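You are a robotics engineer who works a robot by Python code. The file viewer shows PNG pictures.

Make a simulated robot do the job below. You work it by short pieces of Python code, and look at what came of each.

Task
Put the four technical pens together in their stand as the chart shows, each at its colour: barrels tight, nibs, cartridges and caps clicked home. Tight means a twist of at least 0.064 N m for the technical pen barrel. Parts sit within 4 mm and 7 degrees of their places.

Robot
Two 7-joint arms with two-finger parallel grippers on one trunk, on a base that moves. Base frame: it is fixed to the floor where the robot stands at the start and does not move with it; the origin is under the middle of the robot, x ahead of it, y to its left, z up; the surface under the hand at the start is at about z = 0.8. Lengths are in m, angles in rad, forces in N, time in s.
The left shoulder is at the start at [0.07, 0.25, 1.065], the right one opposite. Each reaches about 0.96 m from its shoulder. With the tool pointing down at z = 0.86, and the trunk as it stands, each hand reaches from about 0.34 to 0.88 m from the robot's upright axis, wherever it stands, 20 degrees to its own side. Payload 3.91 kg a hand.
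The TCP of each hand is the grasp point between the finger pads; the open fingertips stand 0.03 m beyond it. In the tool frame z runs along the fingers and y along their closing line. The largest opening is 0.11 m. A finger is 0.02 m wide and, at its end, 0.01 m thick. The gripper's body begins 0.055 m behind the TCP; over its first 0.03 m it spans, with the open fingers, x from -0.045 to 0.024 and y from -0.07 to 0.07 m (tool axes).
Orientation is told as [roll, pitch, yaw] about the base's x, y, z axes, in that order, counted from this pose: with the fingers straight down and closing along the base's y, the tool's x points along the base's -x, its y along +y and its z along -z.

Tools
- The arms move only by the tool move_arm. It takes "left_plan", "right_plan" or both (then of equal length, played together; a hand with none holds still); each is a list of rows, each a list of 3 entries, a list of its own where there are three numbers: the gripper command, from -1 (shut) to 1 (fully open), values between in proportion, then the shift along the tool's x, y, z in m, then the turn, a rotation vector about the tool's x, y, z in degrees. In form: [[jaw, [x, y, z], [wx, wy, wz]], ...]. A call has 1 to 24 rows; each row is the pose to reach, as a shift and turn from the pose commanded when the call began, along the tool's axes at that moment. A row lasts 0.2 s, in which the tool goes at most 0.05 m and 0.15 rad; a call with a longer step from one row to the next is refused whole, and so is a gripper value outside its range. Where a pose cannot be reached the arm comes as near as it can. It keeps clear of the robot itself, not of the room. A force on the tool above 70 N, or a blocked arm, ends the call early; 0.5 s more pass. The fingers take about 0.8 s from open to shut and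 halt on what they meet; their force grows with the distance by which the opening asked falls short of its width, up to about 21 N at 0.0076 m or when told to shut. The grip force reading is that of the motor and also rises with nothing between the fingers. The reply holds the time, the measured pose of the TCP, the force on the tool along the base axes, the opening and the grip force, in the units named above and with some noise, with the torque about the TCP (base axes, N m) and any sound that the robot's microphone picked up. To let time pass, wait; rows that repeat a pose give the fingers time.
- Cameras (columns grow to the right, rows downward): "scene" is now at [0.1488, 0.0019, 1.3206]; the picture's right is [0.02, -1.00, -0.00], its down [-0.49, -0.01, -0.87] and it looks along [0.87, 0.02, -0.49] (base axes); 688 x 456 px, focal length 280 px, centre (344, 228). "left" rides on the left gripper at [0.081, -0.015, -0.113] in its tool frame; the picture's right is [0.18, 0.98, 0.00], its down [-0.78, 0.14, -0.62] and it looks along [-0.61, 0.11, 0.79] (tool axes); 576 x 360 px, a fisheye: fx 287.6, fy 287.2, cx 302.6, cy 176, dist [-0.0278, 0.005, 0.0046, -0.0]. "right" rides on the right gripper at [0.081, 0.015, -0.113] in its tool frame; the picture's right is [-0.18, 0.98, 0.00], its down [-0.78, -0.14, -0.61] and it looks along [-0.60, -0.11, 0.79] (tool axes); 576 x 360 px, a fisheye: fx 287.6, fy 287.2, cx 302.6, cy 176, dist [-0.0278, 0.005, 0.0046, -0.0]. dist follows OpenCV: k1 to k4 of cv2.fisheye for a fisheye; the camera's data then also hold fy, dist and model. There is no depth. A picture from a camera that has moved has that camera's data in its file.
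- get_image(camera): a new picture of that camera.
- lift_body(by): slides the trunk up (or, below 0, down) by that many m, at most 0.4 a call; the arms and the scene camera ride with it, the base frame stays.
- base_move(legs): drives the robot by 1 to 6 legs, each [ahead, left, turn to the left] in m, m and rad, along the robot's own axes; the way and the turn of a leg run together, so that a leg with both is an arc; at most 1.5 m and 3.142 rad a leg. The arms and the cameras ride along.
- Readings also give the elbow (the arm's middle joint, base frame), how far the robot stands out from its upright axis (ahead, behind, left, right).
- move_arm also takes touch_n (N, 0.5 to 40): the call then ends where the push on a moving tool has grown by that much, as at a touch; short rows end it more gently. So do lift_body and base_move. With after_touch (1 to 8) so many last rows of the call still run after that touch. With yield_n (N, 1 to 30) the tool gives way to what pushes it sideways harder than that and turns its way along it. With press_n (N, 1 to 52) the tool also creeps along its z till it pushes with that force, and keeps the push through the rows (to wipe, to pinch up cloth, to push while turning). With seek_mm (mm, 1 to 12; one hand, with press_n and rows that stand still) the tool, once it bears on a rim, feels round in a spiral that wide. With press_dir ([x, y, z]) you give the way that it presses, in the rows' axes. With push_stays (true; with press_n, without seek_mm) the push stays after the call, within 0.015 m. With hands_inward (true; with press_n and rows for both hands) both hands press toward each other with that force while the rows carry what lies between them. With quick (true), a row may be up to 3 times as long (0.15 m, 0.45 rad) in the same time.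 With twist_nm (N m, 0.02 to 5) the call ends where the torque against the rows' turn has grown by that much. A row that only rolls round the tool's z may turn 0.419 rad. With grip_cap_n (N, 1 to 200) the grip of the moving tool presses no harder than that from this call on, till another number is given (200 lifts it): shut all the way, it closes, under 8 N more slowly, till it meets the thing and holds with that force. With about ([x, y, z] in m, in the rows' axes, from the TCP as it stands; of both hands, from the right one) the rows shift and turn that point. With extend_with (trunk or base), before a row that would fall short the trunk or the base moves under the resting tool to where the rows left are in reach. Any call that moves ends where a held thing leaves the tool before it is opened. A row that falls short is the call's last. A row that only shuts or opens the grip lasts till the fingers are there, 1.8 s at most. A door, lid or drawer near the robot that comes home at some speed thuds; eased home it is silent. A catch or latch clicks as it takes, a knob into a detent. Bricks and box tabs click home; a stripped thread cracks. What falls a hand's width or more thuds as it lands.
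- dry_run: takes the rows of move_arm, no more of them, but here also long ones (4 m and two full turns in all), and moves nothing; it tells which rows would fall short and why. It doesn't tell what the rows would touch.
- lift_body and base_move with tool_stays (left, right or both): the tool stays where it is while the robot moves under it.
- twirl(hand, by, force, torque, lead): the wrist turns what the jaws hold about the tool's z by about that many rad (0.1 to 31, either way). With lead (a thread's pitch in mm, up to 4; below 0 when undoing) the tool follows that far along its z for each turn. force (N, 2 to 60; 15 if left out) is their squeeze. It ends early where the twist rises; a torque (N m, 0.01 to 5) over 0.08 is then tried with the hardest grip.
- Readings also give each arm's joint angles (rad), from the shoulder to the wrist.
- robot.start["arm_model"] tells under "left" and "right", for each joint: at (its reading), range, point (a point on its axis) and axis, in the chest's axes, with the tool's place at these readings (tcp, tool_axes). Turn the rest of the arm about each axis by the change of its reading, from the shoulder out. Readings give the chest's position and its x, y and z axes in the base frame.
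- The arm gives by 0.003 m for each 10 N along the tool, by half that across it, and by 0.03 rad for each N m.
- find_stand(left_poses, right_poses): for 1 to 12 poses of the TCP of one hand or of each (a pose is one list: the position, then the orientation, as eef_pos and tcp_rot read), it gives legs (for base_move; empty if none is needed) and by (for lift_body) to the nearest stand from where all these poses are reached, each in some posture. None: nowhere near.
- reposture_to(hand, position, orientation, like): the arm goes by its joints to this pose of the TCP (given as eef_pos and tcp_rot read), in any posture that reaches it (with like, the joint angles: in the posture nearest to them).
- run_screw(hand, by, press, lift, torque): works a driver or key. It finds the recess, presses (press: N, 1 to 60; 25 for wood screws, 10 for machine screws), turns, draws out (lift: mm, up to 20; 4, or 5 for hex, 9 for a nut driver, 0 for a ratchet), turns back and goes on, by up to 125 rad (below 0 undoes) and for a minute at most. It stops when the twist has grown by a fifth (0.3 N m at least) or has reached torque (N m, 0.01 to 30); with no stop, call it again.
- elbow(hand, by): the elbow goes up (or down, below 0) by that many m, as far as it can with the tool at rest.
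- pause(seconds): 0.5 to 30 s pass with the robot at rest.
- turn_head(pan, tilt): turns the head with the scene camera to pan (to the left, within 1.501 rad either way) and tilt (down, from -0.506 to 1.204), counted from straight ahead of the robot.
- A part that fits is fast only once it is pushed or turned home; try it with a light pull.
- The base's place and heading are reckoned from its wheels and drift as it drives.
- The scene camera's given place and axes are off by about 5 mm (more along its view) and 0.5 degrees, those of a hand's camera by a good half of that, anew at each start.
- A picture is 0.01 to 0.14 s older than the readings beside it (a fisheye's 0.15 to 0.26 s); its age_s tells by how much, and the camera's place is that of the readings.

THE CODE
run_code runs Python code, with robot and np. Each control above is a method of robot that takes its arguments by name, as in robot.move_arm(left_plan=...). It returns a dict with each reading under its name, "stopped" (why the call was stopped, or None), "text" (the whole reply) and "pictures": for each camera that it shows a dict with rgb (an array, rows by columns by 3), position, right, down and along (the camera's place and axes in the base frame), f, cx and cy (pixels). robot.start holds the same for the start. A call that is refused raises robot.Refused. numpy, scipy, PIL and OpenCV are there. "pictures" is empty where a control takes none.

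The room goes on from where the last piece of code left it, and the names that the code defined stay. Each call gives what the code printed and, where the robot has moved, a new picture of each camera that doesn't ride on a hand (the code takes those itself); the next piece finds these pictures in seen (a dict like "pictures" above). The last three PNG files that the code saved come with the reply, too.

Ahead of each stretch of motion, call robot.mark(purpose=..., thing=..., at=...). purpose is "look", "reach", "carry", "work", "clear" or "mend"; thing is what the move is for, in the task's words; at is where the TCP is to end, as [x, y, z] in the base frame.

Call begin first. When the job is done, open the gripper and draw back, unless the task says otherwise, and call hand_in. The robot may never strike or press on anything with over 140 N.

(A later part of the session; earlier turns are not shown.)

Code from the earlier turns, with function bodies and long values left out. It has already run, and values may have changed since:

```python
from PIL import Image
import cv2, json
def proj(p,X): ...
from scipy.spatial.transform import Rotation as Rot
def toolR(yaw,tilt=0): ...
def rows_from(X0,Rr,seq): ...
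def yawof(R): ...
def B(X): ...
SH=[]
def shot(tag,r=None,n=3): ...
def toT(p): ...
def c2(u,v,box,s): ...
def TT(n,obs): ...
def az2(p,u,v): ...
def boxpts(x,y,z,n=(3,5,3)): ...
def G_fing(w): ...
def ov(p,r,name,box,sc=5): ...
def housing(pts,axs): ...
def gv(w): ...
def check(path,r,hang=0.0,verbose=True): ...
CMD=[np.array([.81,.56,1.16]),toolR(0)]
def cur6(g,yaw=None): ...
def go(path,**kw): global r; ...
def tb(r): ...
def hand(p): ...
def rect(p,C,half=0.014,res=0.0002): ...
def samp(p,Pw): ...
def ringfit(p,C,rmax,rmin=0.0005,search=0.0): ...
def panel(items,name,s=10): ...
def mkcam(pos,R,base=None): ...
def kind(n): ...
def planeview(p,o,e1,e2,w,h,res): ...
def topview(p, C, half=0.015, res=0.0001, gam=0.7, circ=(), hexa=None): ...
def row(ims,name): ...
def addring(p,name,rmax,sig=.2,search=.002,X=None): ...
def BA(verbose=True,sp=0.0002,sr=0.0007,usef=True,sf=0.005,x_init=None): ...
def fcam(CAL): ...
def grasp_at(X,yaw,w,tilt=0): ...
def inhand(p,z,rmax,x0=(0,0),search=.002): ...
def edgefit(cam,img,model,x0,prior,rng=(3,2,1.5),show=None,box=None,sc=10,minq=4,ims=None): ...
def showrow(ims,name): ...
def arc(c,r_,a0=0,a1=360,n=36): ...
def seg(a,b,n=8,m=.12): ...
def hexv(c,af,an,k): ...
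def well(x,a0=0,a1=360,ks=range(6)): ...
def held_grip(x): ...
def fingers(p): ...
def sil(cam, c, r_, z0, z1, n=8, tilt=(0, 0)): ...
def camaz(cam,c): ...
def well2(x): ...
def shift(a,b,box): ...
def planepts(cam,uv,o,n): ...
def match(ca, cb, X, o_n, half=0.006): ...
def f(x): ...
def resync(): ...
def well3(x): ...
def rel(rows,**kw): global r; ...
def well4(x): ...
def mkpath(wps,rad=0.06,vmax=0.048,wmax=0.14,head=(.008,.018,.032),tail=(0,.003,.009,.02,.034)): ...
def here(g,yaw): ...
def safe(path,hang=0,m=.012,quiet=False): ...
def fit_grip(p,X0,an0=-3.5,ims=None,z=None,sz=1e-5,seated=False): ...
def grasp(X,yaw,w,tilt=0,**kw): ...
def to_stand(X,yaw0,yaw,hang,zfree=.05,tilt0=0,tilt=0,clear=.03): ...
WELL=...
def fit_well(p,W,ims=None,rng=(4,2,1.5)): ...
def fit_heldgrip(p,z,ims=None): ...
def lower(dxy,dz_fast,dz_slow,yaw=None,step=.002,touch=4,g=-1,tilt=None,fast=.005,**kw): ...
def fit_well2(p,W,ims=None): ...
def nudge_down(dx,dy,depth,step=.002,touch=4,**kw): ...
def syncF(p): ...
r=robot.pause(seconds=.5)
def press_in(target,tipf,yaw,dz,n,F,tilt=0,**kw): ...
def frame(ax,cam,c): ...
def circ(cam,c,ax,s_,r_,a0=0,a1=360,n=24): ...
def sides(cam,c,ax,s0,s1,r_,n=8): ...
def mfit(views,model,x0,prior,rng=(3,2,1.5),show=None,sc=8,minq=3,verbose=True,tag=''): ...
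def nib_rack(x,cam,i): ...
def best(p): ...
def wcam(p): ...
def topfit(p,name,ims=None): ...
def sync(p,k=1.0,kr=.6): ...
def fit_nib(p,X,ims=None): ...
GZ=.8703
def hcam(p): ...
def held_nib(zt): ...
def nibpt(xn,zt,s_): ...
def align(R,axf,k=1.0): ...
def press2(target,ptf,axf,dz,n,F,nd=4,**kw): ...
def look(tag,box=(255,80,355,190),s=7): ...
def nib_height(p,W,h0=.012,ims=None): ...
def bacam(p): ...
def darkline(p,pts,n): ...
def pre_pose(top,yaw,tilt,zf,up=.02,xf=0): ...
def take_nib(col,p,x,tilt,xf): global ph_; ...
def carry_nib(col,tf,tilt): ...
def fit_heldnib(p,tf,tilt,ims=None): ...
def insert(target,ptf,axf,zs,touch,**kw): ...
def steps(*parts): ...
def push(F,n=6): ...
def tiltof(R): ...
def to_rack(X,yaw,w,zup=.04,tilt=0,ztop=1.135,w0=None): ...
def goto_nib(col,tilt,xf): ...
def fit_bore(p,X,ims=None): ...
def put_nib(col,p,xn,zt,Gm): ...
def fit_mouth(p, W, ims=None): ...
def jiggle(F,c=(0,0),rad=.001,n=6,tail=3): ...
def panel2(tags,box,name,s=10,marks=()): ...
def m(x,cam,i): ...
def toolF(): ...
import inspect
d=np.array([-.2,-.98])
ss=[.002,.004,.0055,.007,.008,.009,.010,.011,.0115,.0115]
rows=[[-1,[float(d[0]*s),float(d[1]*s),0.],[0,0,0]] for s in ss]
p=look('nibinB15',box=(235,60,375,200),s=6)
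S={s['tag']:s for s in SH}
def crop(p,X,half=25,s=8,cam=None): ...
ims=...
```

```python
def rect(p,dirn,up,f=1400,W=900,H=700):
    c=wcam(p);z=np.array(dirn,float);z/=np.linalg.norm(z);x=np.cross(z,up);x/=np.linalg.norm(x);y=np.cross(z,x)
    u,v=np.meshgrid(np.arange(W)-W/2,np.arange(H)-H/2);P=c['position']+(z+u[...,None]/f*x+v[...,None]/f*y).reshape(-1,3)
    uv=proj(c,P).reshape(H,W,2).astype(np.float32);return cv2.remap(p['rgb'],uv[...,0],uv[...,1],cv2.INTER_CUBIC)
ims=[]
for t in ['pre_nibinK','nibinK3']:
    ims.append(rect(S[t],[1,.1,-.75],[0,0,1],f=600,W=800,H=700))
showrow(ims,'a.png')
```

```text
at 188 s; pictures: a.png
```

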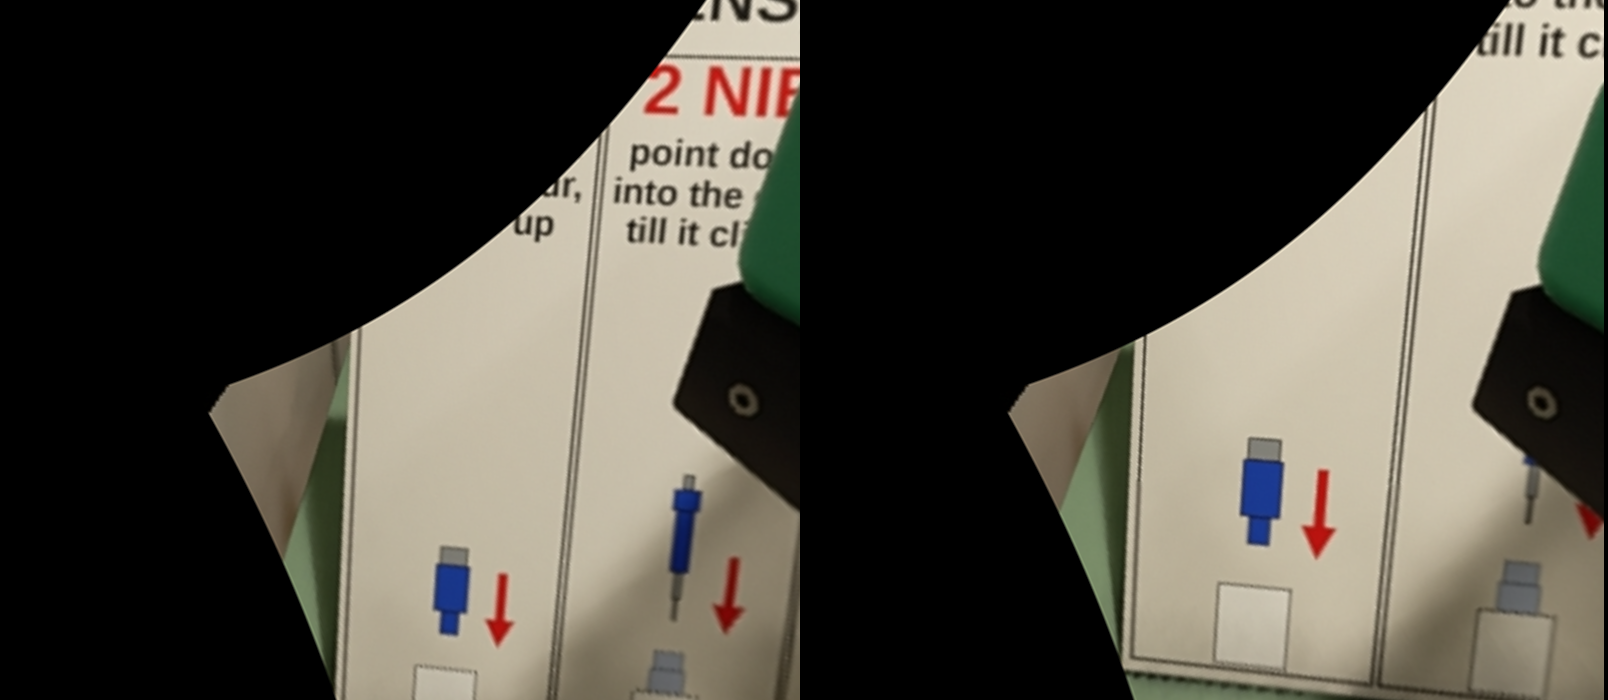

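```python
sync(p)
Xc=np.r_[WELL['blue'][:2],.909]
robot.mark(purpose="mend",thing="blue nib, gripped anew to set it upright",at=B(Xc))
c=CMD[0].copy();g=gv(.024)
path=np.array([[*c,-60.5,0,g],[*c,-60.5,0,g]]+[[*(c+(Xc-c)*[min(1,f*1.5),min(1,f*1.5),f]),-60.5+30*f,0,g] for f in (.2,.45,.7,.92,1,1)])
res,o=check(path,r,hang=0,verbose=False);print({k:(float(v[0]),v[1]) for k,v in res.items()},max(x[1] for x in o))
go(path,grip_cap_n=200)
p=look('nibinB16',box=(235,60,375,200),s=6)
ims=[];x=nib_height(p,WELL['blue'],.015,ims);showrow(ims,'b.png')
```

```text
{'body': (0.077, 'chart'), 'cam': (0.184, 'chart'), 'wrist': (0.155, 'chart'), 'tip': (0.07, 'chart'), 'arm': (0.105, 'chart')} 0.00015757504761260068
t 189.3 stop None pos [0.4854 0.5717 0.909 ] yaw -30.4 z-ax [-0.006 -0.005] F [ 0.2  1.  -0.3] T [-0.   -0.01  0.01] w 0.024 gf 0.0 q [1.052, 0.922, -2.053, 2.218, -2.433, 1.138, -0.197] el [0.723 0.346 1.27 ] cz 1.4036
fingers [0.4857 0.5719 0.9098] [-0.0035 -0.0035] yaw -30.3
height [486.7  572.19  16.23] +- [0.08 0.08 0.16] err 0.42 44
at 189 s; pictures: scene, a.png, b.png
```

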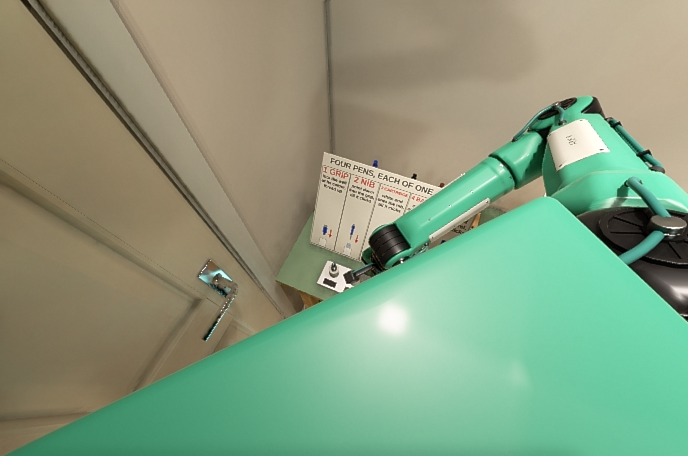

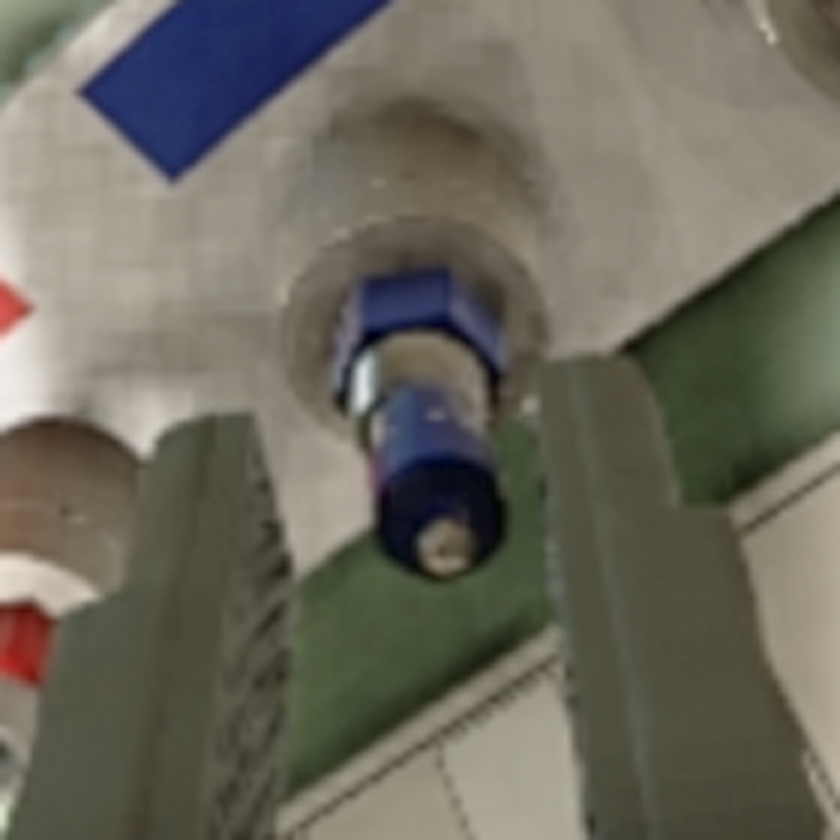

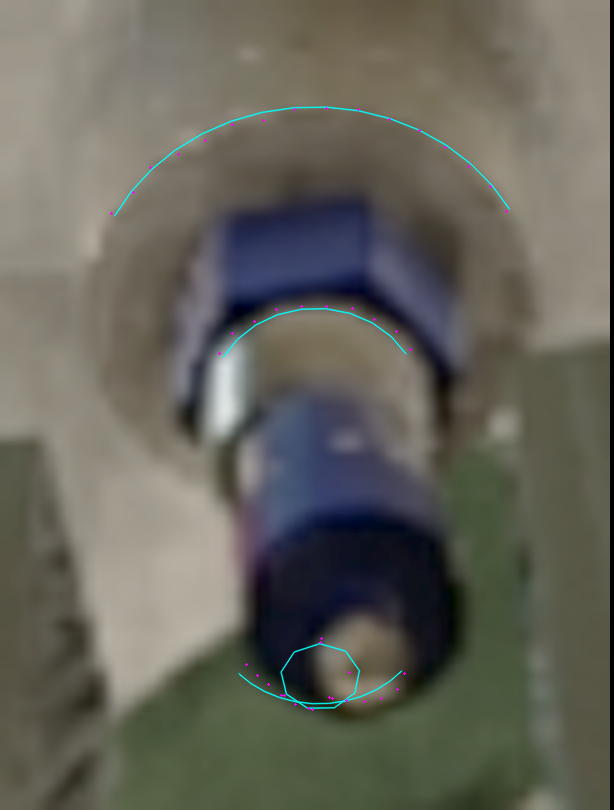

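```python
def fit_lean(p,W,h=.0155,y0=0.,ims=None,x0=0.):
    X,R=best(p);c0=R.T@(np.r_[W[:2],GZ]-X);ax0=R.T@[0,0,-1.]
    def m(x,cam,i):
        wl=np.array([x[0],x[1],c0[2]])+ax0*.0218;gr=np.array([x[2],x[3],c0[2]])+ax0*.009
        top=np.array([x[4],x[5],c0[2]-h]);ax=[x[6],x[7],1]
        return [circ(cam,wl,ax0,0,.0148,-85,85,24),circ(cam,gr,ax0,0,.0066,-70,70,12),circ(cam,top,ax,0,.0059,-40,320,28),circ(cam,top,ax,-.0063,.0022,-100,100,10)]+sides(cam,top,ax,.001,.008,.0059,6)
    x=mfit([hcam(p)],m,[c0[0],c0[1],c0[0],c0[1],c0[0]+x0,c0[1]+y0,0,-y0/.04],[.002]*6+[.04,.04],rng=(3,2,1.5),show=ims,sc=10,tag='lean');print('c0',c0.round(4),ax0.round(3));return x
ims=[]
x=fit_lean(p,WELL['blue'],y0=.002,x0=-.001,ims=ims)
x9=fit_lean(S['nibinB9'],WELL['blue'],y0=-.001,x0=0,ims=ims)
x4=fit_lean(S['nibinB4'],WELL['blue'],y0=0,x0=0,ims=ims)
showrow([cv2.resize(i,None,fx=.75,fy=.75,interpolation=cv2.INTER_AREA) for i in ims],'a.png')
```

```text
lean [ -0.96   0.8   -0.55   1.07  -0.81   2.61 -66.9  -76.98] +- [ 0.07  0.07  0.09  0.11  0.08  0.04 15.54  7.74] err 0.20 80
c0 [-0.001   0.0005  0.0395] [-0.001  0.005  1.   ]
lean [   1.04    0.93    1.9     0.9     2.92    0.18 -115.21   16.34] +- [ 0.07  0.08  0.08  0.09  0.09  0.05 17.88  8.57] err 0.20 85
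c0 [ 0.0016 -0.0003  0.0394] [ 0.005 -0.003  1.   ]
lean [  0.29  -0.36   0.99  -0.15   1.47  -0.67 -26.04  27.52] +- [ 0.08  0.06  0.07  0.09  0.07  0.05 12.36  9.72] err 0.17 74
c0 [-0.0003 -0.0016  0.0348] [ 0.003 -0.006  1.   ]
at 189 s; pictures: a.png
```

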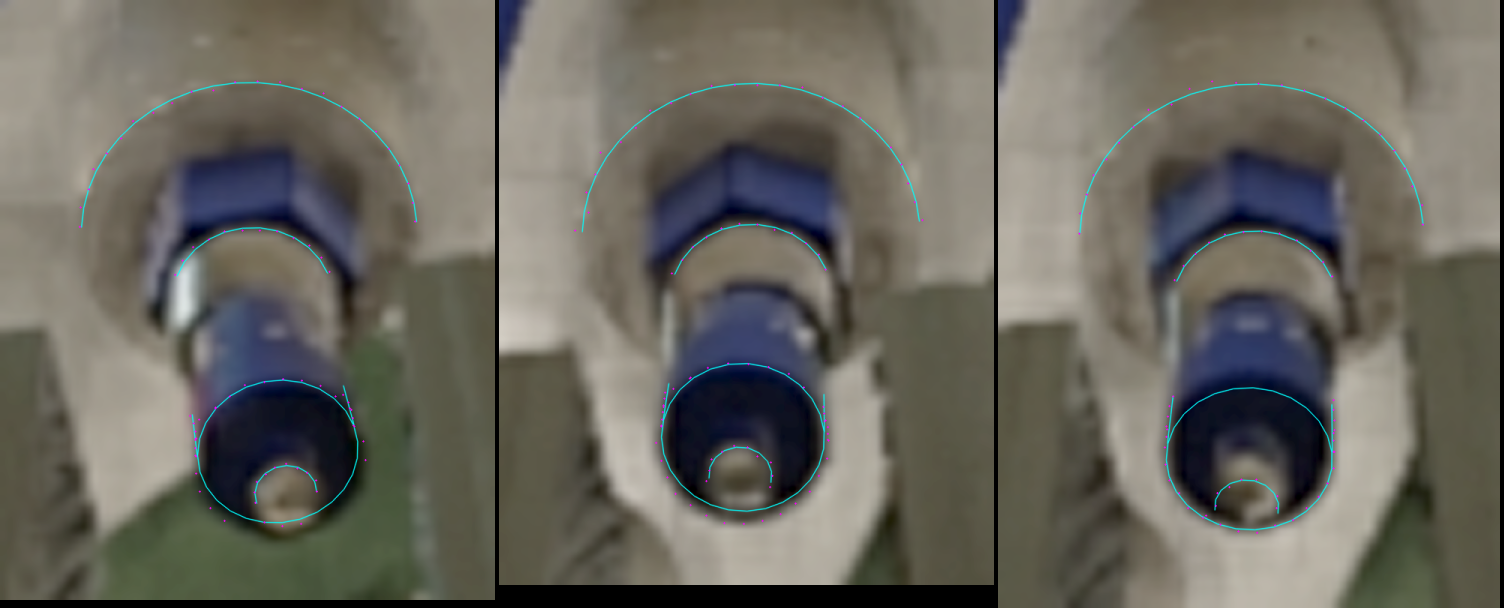

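```python
robot.mark(purpose="mend",thing="blue nib, gripped anew to set it upright",at=B(CMD[0]+[0,0,.0015]))
X0=CMD[0].copy();R1=CMD[1];X1=X0+R1@[0,.0009,0]
seq=[(gv(.024),X1,R1),(-1,X1,R1),(-1,X1,R1),(-1,X1+[0,0,.0015],R1),(-1,X1+[0,0,.0015],R1),(-1,X1+[0,0,.0015],R1)]
rel(rows_from(X0,R1,seq));CMD[0]=seq[-1][1];print(toolF())
p=look('nibinB17',box=(255,80,355,190),s=7)
ims=[];x=fit_lean(p,WELL['blue'],h=.017,y0=0,x0=0,ims=ims);showrow(ims,'b.png')
```

```text
t 190.8 stop None pos [0.4846 0.5722 0.9092] yaw -30.4 z-ax [-0.006 -0.005] F [ 1.  -0.7 -0.5] T [-0.01 -0.01 -0.05] w 0.0107 gf 21.0 q [1.054, 0.92, -2.051, 2.22, -2.429, 1.141, -0.195] el [0.724 0.345 1.267] cz 1.4036
[-0.1 -0.2 -0. ]
fingers [0.4853 0.5731 0.9103] [-0.0035 -0.0039] yaw -30.4
lean [ -1.21   0.57  -0.52  -0.71  -2.15  -1.18 130.8   27.68] +- [ 0.08  0.07  0.09  0.1   0.09  0.07 15.66 15.16] err 0.28 69
c0 [-0.002  -0.0004  0.04  ] [-0.001  0.005  1.   ]
at 191 s; pictures: scene, a.png, b.png
```

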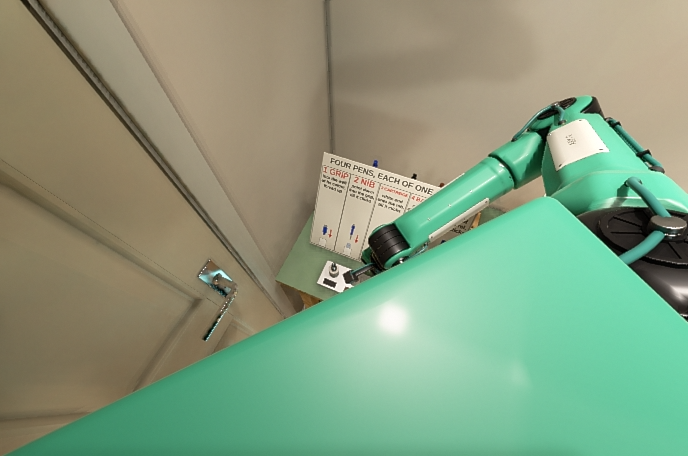

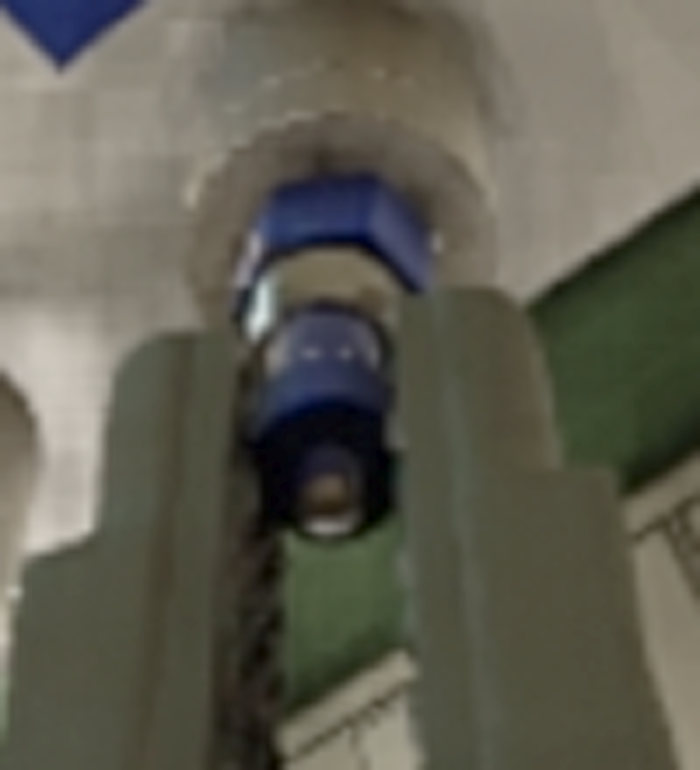

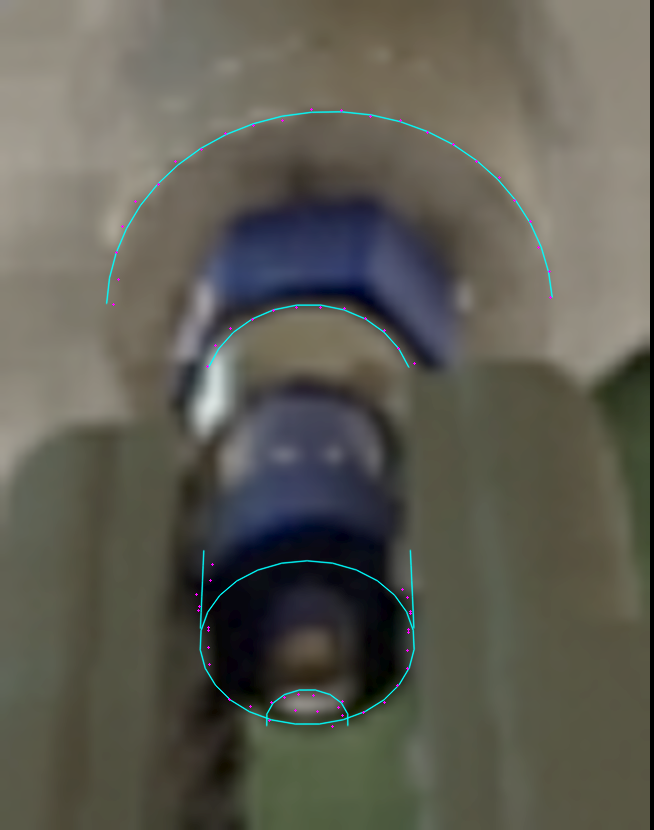

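```python
robot.mark(purpose="work",thing="blue nib into its grip till it clicks",at=B([*WELL['blue'][:2],.9035]))
X0=CMD[0].copy();R1=CMD[1];X1=X0+R1@[0,.0012,0]
seq=[(-1,X1+[0,0,z],R1) for z in (.001,.001,.001,0,-.0015,-.003,-.0045,-.006,-.0075,-.009,-.0105,-.012)]
rel(rows_from(X0,R1,seq),touch_n=10);CMD[0]=seq[-1][1];print(toolF())
p=look('nibinB18',box=(255,80,355,190),s=7)
ims=[];x=nib_height(p,WELL['blue'],.012,ims);showrow(ims,'b.png')
```

```text
t 193.1 stop stopped in row 9 (right hand): the force on the tool changed by as much as was asked; the commanded pose now lies on the row's line, as far along as the tool got pos [0.4853 0.5731 0.9099] yaw -30.4 z-ax [-0.008 -0.009] F [-0.  -2.2  0.3] T [-0.05  0.04  0.02] w 0.0107 gf 21.3 q [1.052, 0.918, -2.047, 2.215, -2.423, 1.14, -0.201] el [0.722 0.343 1.271] cz 1.4035
   >> stopped in row 9 (right hand): the force on the tool changed by as much as was asked; the commanded pose now lies on the row's line, as far along as the tool got
[-1.1 -2.  -0.3]
fingers [0.486  0.5737 0.9097] [-0.0057 -0.0078] yaw -30.4
height [486.46 572.31  16.1 ] +- [0.07 0.06 0.16] err 0.26 45
at 193 s; pictures: scene, a.png, b.png
```

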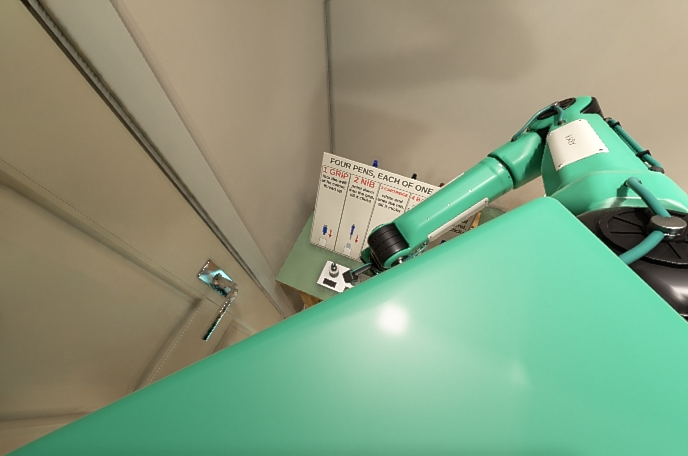

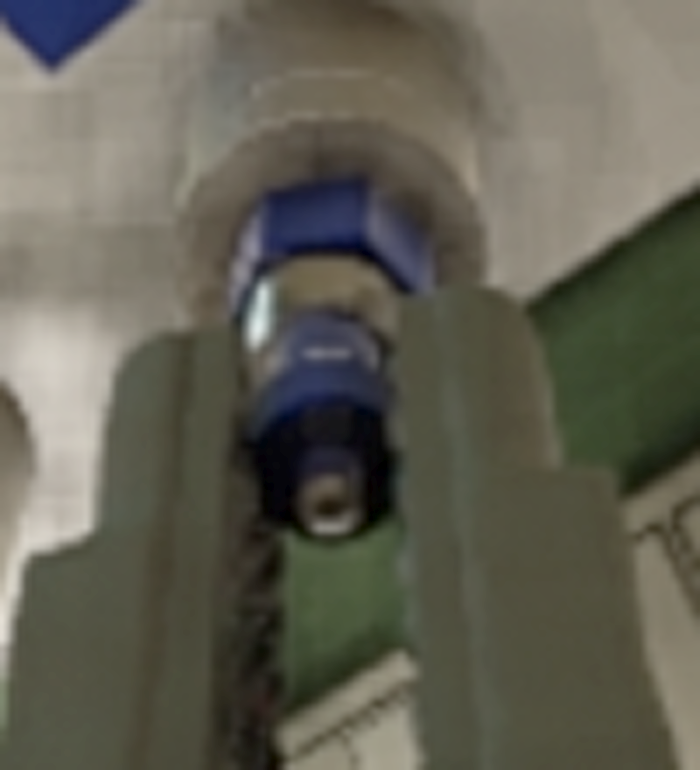

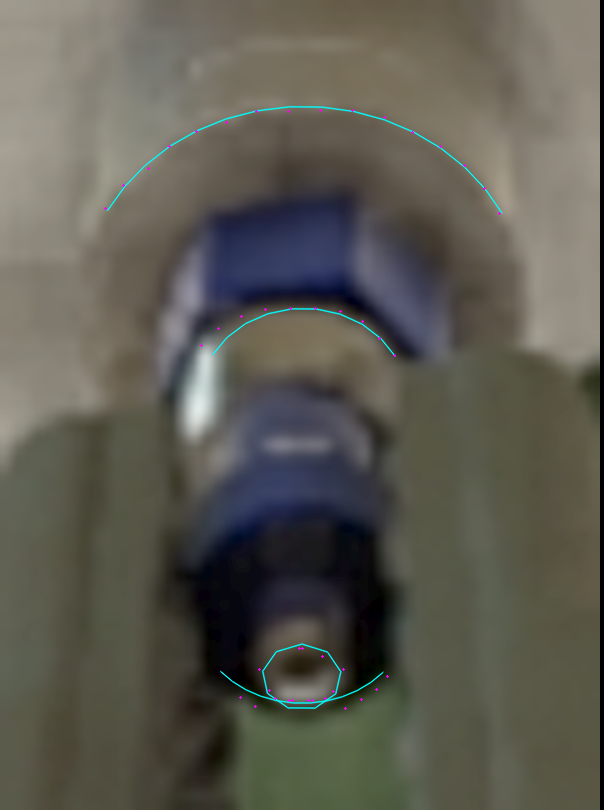

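```python
g_=robot.get_image(camera='right');print([k for k in g_.keys()]);print(g_['text'][:600])
def fit_lean2(p,W,h=.0168,y0=0.,ims=None,x0=0.):
    X,R=best(p);c0=R.T@(np.r_[W[:2],GZ]-X);ax0=R.T@[0,0,-1.]
    def m(x,cam,i):
        wl=np.array([x[0],x[1],c0[2]])+ax0*.0218;gr=np.array([x[2],x[3],c0[2]])+ax0*.009
        top=np.array([x[4],x[5],c0[2]-h]);ax=[0,0,1]
        return [circ(cam,wl,ax0,0,.0148,-85,85,24),circ(cam,gr,ax0,0,.0066,-70,70,12),circ(cam,top,ax,0,.0059,-50,50,12),circ(cam,top,ax,0,.0059,130,230,12)]
    x=mfit([hcam(p)],m,[c0[0],c0[1],c0[0],c0[1],c0[0]+x0,c0[1]+y0],[.002]*6,rng=(3,2,1.5),show=ims,sc=10,tag=p['tag']);print('   c0',c0.round(4),ax0.round(3),'top-grip',((x[4:6]-x[2:4])*1e3).round(2),'grip-well',((x[2:4]-x[0:2])*1e3).round(2));return x
S={s['tag']:s for s in SH};ims=[]
for t,x0,y0 in (('nibinB4',.001,0),('nibinB5',.001,0),('nibinB8',.001,0),('nibinB9',.002,0),('nibinB16',0,.002),('nibinB17',0,0),('nibinB18',0,0)):
    fit_lean2(S[t],WELL['blue'],ims=ims,x0=x0,y0=y0)
fit_lean2(S['nibinN'],WELL['brown'],h=.0098,ims=ims);fit_lean2(S['nibinK3'],WELL['black'],h=.0098,ims=ims);fit_lean2(S['nibinK2'],WELL['black'],h=.0112,ims=ims);fit_lean2(S['nibinK'],WELL['black'],h=.0168,x0=.002,ims=ims)
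sm=[cv2.resize(i,None,fx=.45,fy=.45,interpolation=cv2.INTER_AREA) for i in ims]
showrow(sm[:6],'a.png');showrow(sm[6:],'b.png')
```

```text
['stopped', 'text', 'taken', 'pictures']
taken
nibinB4 [ 0.29 -0.36  0.99 -0.15  1.1  -3.5 ] +- [0.08 0.06 0.07 0.09 0.1  0.11] err 0.14 52
   c0 [-0.0003 -0.0016  0.0348] [ 0.003 -0.006  1.   ] top-grip [ 0.12 -3.35] grip-well [0.69 0.21]
nibinB5 [-0.31  0.03  0.46  0.   -0.2   2.39] +- [0.07 0.07 0.08 0.1  0.12 0.17] err 0.20 47
   c0 [-0.0011  0.0011  0.0378] [0.001 0.004 1.   ] top-grip [-0.66  2.39] grip-well [ 0.77 -0.03]
nibinB8 [-0.26 -1.11  0.1  -0.31  0.75 -0.72] +- [0.07 0.07 0.08 0.09 0.08 0.15] err 0.18 48
   c0 [-0.0005 -0.0014  0.0396] [-0.008  0.036  0.999] top-grip [ 0.65 -0.41] grip-well [0.36 0.79]
nibinB9 [1.04 0.93 1.9  0.9  3.99 0.24] +- [0.07 0.08 0.08 0.09 0.06 0.11] err 0.15 52
   c0 [ 0.0016 -0.0003  0.0394] [ 0.005 -0.003  1.   ] top-grip [ 2.1  -0.66] grip-well [ 0.85 -0.03]
nibinB16 [-0.96  0.8  -0.55  1.07  0.09  3.1 ] +- [0.07 0.07 0.09 0.11 0.06 0.11] err 0.20 54
   c0 [-0.001   0.0005  0.0395] [-0.001  0.005  1.   ] top-grip [0.64 2.02] grip-well [0.41 0.27]
nibinB17 [-1.21  0.57 -0.52 -0.71 -1.74 -0.84] +- [0.08 0.07 0.09 0.1  0.09 0.13] err 0.20 50
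   c0 [-0.002  -0.0004  0.04  ] [-0.001  0.005  1.   ] top-grip [-1.23 -0.13] grip-well [ 0.69 -1.28]
nibinB18 [-1.22 -0.62 -0.89 -0.99 -0.49 -1.81] +- [0.07 0.07 0.09 0.1  0.07 0.14] err 0.18 50
   c0 [-0.0017 -0.001   0.0395] [-0.001  0.01   1.   ] top-grip [ 0.4  -0.82] grip-well [ 0.32 -0.37]
nibinN [-0.6  -0.22 -0.6  -0.14 -1.25 -0.05] +- [0.07 0.08 0.08 0.12 0.08 0.11] err 0.20 53
   c0 [-0.0009 -0.0012  0.033 ] [0.069 0.002 0.998] top-grip [-0.65  0.09] grip-well [0.   0.07]
nibinK3 [ 0.1  -0.49  1.02  0.01  1.1   0.06] +- [0.07 0.07 0.08 0.1  0.07 0.12] err 0.16 55
   c0 [-0.     -0.0004  0.0344] [-0.004 -0.001  1.   ] top-grip [0.07 0.05] grip-well [0.93 0.51]
nibinK2 [ 0.15 -0.83  0.71 -0.42  0.99  0.16] +- [0.07 0.08 0.09 0.1  0.08 0.14] err 0.22 53
   c0 [ 0.     -0.0011  0.0361] [-0.004 -0.001  1.   ] top-grip [0.28 0.59] grip-well [0.56 0.4 ]
nibinK [-2.43 -0.91 -2.13 -0.9  -0.39  0.12] +- [0.07 0.07 0.09 0.13 0.07 0.12] err 0.24 55
   c0 [-0.002  -0.002   0.0316] [-0.021 -0.006  1.   ] top-grip [1.75 1.03] grip-well [0.29 0.01]
at 193 s; pictures: a.png, b.png
```

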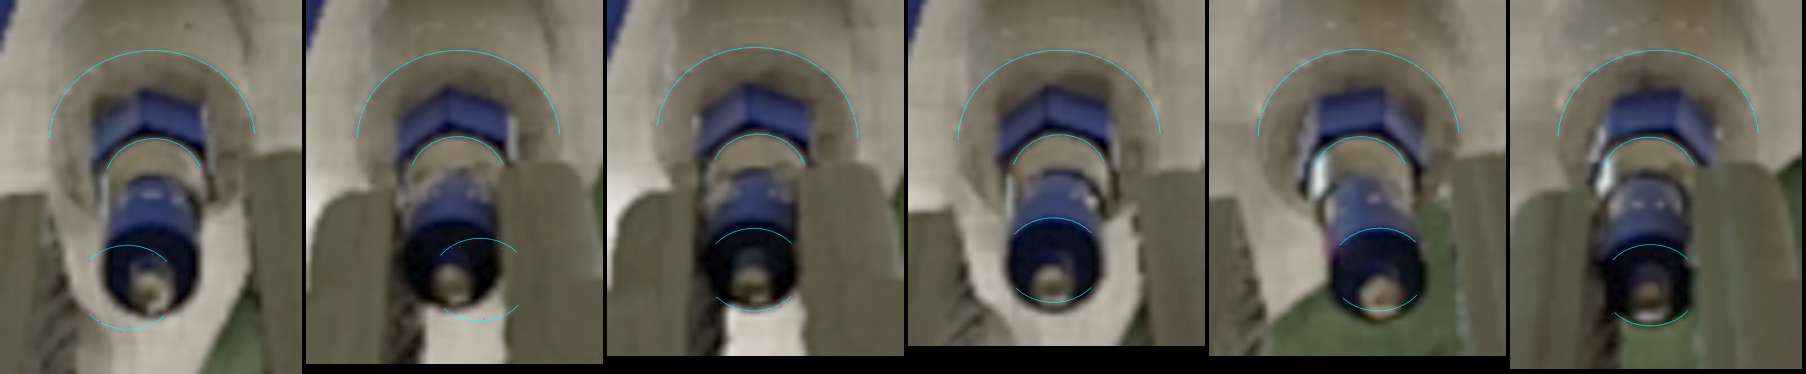

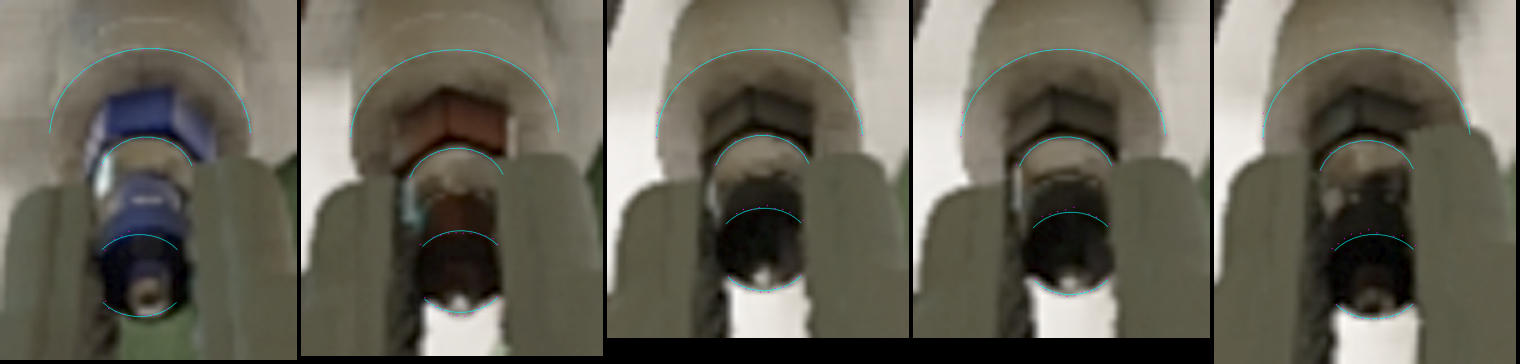

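```python
sync(p)
robot.mark(purpose="mend",thing="blue nib, eased into the grip's nose",at=B([*WELL['blue'][:2],.905]))
def rock(E,F=1.3,L=.031,ab=(-.0005,-.001,.044)):
    rows=[[-1,[0,0,0],[float(np.degrees(-ey*1e-3/L)),float(np.degrees(ex*1e-3/L)),0.]] for ex,ey in E]
    return rel(rows,press_n=F,press_dir=[float(v) for v in CMD[1].T@[0,0,-1.]],about=list(ab))
rock([(x_,.1) for x_ in (0,.8,1.6,2.4,2.8,2.0,1.2,.4,-.4,-1.2,-2,-2.8,-2,-1,0,0,0)])
print(toolF())
p=look('nibinB19',box=(255,80,355,190),s=7)
ims=[];x=nib_height(p,WELL['blue'],.013,ims);showrow(ims,'b.png')
```

```text
t 196.7 stop None pos [0.4854 0.5729 0.9102] yaw -30.4 z-ax [-0.    -0.008] F [-1.1 -3.2  1.1] T [-0.22  0.01  0.01] w 0.0107 gf 21.3 q [1.042, 0.918, -2.035, 2.215, -2.426, 1.152, -0.202] el [0.72  0.344 1.267] cz 1.4037
[-1.2 -2.9 -1.2]
fingers [0.4859 0.5743 0.9104] [ 0.0003 -0.0088] yaw -30.5
height [486.02 573.11  18.82] +- [0.07 0.06 0.15] err 0.29 45
at 197 s; pictures: scene, a.png, b.png
```

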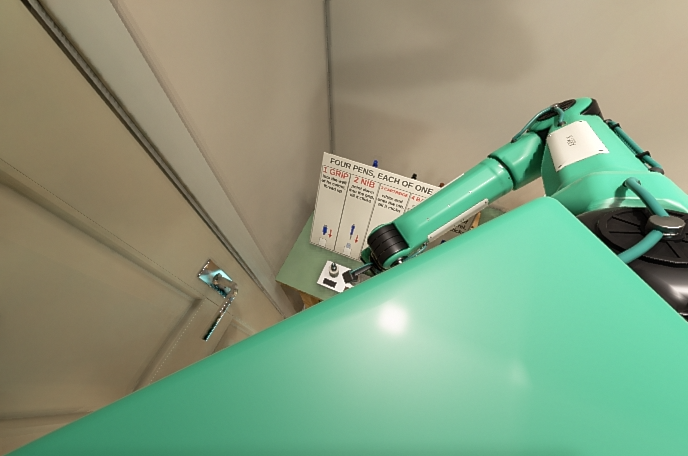

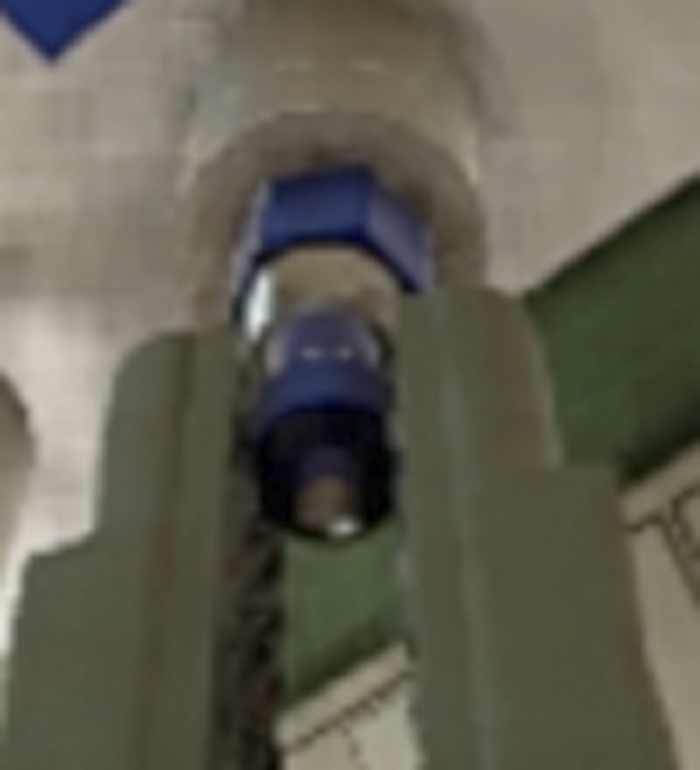

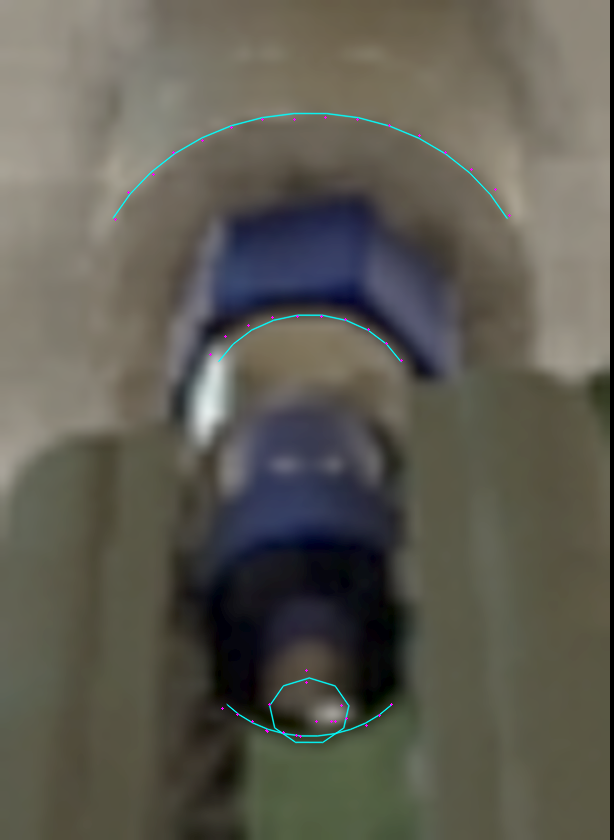

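```python
X0,R0_=CMD[0].copy(),CMD[1].copy()
Xb,Rb=best(p);print('cmd',X0.round(4),R0_[:2,2].round(4),'best',Xb.round(4),Rb[:2,2].round(4))
X0[2]=Xb[2];CMD[0]=X0.copy()
piv=X0+R0_@[-.0005,-.001,.044]
Rl=R0_@Rot.from_rotvec([2.3e-3/.031,-.9e-3/.031,0]).as_matrix()
XA=piv-Rl@[-.0005,-.001,.044]+R0_@[-.0003,-.0007,0]
Ru=toolR(yawof(R0_),0)
XC=X0+R0_@[-.0003,-.0007,0]+[0,0,.016]
robot.mark(purpose="mend",thing="blue nib, drawn up to free its point",at=B(XC))
def mix(Ra,Rb,f): return Ra@Rot.from_rotvec(f*Rot.from_matrix(Ra.T@Rb).as_rotvec()).as_matrix()
seq=[(-1,(X0+XA)/2,mix(R0_,Rl,.5)),(-1,XA,Rl)]+[(-1,XA-Rl[:,2]*d,Rl) for d in (.002,.006,.011,.015)]
XB=seq[-1][1]
seq+=[(-1,(XB+XC)/2,mix(Rl,Ru,.5)),(-1,XC,Ru),(-1,XC,Ru),(-1,XC,Ru)]
rel(rows_from(X0,R0_,seq));CMD[0]=XC;CMD[1]=Ru;print(toolF())
p=look('nibinB20',box=(255,70,355,180),s=7)
```

```text
cmd [0.486  0.574  0.9097] [-0.0034 -0.0047] best [0.4859 0.5743 0.9104] [ 0.0003 -0.0088]
t 199.1 stop None pos [0.485  0.5718 0.9253] yaw -30.6 z-ax [ 0.004 -0.   ] F [-0.5 -0.5  0. ] T [-0.01  0.03  0.02] w 0.0106 gf 21.2 q [1.054, 0.939, -2.023, 2.257, -2.424, 1.178, -0.197] el [0.723 0.338 1.272] cz 1.4036
[-0.1 -0.  -0.1]
fingers [0.4855 0.5727 0.9251] [ 0.0055 -0.0008] yaw -30.6
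at 199 s; pictures: scene, a.png
```

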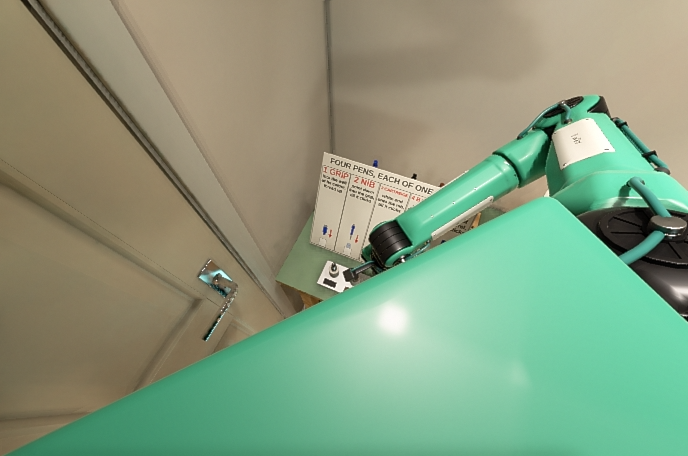

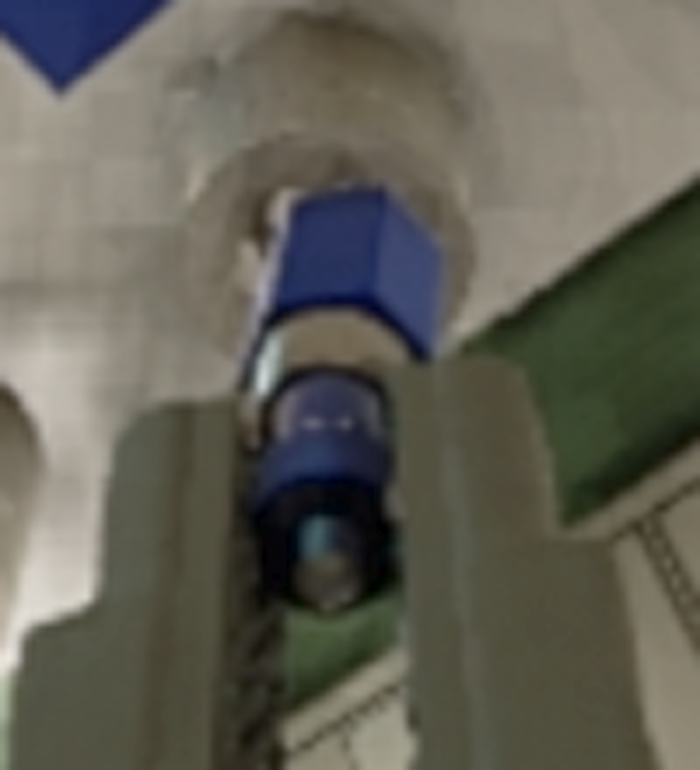

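```python
import types
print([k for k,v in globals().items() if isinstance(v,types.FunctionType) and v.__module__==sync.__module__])
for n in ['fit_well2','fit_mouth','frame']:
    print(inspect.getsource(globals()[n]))
panel2(['nibinB16','nibinB19','nibinB20'],(275,85,335,165),'a.png',9)
```

```text
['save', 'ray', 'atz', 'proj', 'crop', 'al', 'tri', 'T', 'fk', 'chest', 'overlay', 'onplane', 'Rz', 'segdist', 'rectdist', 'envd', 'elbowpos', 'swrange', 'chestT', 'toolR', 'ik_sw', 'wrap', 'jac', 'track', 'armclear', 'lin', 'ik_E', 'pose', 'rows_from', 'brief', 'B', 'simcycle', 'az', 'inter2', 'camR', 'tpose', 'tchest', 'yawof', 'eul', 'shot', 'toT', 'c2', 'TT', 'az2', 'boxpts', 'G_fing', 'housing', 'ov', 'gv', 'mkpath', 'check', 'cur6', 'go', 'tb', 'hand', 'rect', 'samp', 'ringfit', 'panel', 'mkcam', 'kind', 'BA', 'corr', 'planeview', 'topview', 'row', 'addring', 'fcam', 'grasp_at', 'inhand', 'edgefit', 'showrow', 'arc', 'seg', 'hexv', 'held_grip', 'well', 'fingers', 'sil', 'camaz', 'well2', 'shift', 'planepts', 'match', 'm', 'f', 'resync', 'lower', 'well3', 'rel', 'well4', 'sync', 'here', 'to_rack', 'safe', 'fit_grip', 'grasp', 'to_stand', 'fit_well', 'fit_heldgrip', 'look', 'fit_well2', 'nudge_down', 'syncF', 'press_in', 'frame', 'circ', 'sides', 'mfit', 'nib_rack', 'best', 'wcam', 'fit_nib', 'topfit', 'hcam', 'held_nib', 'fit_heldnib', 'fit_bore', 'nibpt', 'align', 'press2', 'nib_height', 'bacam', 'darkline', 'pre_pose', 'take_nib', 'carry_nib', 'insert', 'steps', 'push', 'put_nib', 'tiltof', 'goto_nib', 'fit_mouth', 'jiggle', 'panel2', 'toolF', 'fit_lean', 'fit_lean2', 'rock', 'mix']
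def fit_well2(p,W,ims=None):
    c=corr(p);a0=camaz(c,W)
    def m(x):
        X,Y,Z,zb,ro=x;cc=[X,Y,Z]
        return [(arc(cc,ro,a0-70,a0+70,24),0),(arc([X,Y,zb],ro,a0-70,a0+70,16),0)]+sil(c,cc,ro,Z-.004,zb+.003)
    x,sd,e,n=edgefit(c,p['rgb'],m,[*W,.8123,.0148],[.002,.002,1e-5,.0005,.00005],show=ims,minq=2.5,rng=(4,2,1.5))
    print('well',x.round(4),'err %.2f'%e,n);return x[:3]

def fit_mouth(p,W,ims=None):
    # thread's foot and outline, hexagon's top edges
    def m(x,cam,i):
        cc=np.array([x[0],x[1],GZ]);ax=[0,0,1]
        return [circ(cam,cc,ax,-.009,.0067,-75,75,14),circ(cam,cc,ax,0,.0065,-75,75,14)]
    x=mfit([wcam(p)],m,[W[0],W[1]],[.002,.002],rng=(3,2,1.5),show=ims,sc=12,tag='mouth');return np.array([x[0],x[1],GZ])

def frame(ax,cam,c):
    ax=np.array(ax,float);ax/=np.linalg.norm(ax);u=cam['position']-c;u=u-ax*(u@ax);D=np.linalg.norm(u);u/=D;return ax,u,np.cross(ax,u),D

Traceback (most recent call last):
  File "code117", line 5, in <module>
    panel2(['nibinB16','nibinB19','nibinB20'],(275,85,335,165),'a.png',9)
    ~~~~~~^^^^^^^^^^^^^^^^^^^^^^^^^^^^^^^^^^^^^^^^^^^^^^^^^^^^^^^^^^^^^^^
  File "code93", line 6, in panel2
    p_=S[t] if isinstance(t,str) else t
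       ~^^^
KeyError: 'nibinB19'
at 199 s; pictures: none, as the robot has not moved
```

```python
S={s['tag']:s for s in SH}
p=shot('nibinB21',r,n=8);S[p['tag']]=p
panel2(['nibinB16','nibinB19','nibinB21'],(275,85,335,165),'a.png',9)
```

```text
at 199 s; pictures: a.png
```

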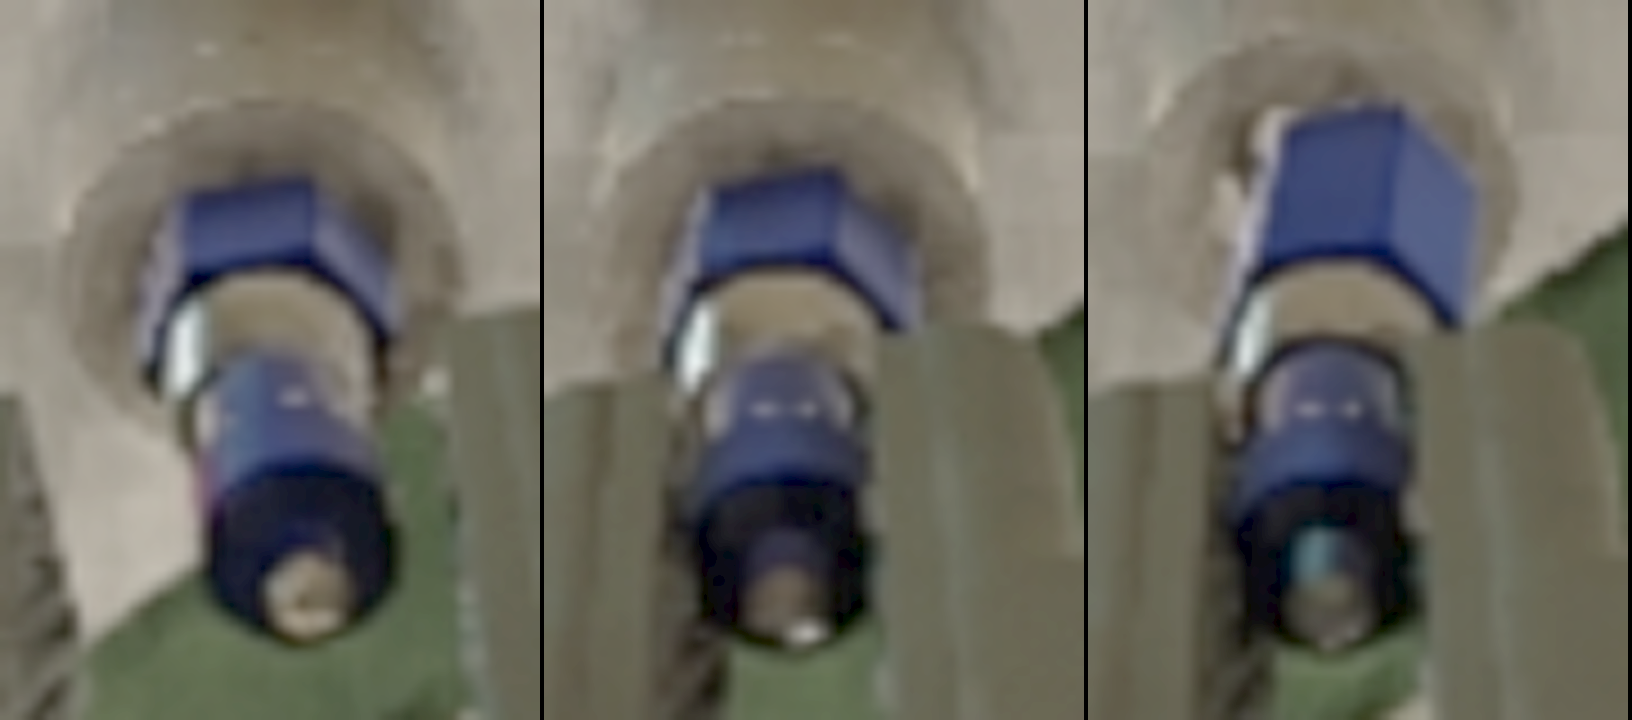

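```python
def hexm(c,ax,an,s_,k,af=.0157):
    ax=np.array(ax,float);ax/=np.linalg.norm(ax);u=np.array([1.,0,0]);u-=ax*(u@ax);u/=np.linalg.norm(u);v=np.cross(ax,u);t=an+k*np.pi/3
    return np.array(c)+ax*s_+af/np.sqrt(3)*(np.cos(t)*u+np.sin(t)*v)
def fit_hang(p,zt,x0,L=.024,ims=None,bottom=True):
    X,R=best(p);c0=R.T@(np.r_[WELL['blue'][:2],.8485]-X);ax0=R.T@[0,0,-1.]
    def m(x,cam,i):
        c=[x[0],x[1],zt];ax=[x[2],x[3],1];an=x[4];H=lambda s_,k:hexm(c,ax,an,s_,k)
        out=[circ(cam,c,ax,0,.0066,-70,70,12),(seg(H(.002,0),H(L-.001,0),12,.05),0),(seg(H(.002,-1),H(L-.001,-1),12,.05),0),(seg(H(.002,1),H(L-.001,1),12,.05),0)]
        if bottom: out+=[(seg(H(L,0),H(L,-1),8,.15),0),(seg(H(L,0),H(L,1),8,.15),0)]
        return out+[circ(cam,[x[5],x[6],c0[2]],ax0,0,.0148,-110,75,24)]
    x=mfit([hcam(p)],m,[*x0,c0[0],c0[1]],[.002,.002,.08,.08,.1,.002,.002],rng=(3,2,1.5),show=ims,sc=10,tag=p['tag']);print('  well0',c0.round(4),ax0.round(3));return x
ims=[]
x19=fit_hang(S['nibinB19'],.0490,[-.0005,-.001,0,.02,.52],L=.0125,ims=ims,bottom=False)
x21=fit_hang(p,.0495,[-.0003,0,0,.11,.52],ims=ims)
x16=fit_hang(S['nibinB16'],.0485,[-.0005,.001,0,.0,.52],L=.0125,ims=ims,bottom=False)
showrow(ims,'a.png')
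```

```text
nibinB19 [  0.45  -0.45 233.4  127.7  568.34  -0.54  -0.23] +- [ 0.2   0.08 52.09 16.64 15.48  0.08  0.08] err 0.24 66
  well0 [-0.0017 -0.0014  0.0619] [0.005 0.007 1.   ]
nibinB21 [ -0.01  -0.08   8.21  77.2  580.07  -0.64  -0.6 ] +- [ 0.08  0.09  5.06  4.95 10.64  0.11  0.1 ] err 0.20 82
  well0 [-0.0012 -0.0005  0.0766] [ 0.005 -0.002  1.   ]
nibinB16 [ -0.04   1.23 158.76  66.09 528.55  -1.03   0.9 ] +- [ 0.17  0.08 48.05 12.32 12.99  0.08  0.07] err 0.18 69
  well0 [-0.001   0.0006  0.0613] [-0.001  0.005  1.   ]
at 199 s; pictures: a.png
```

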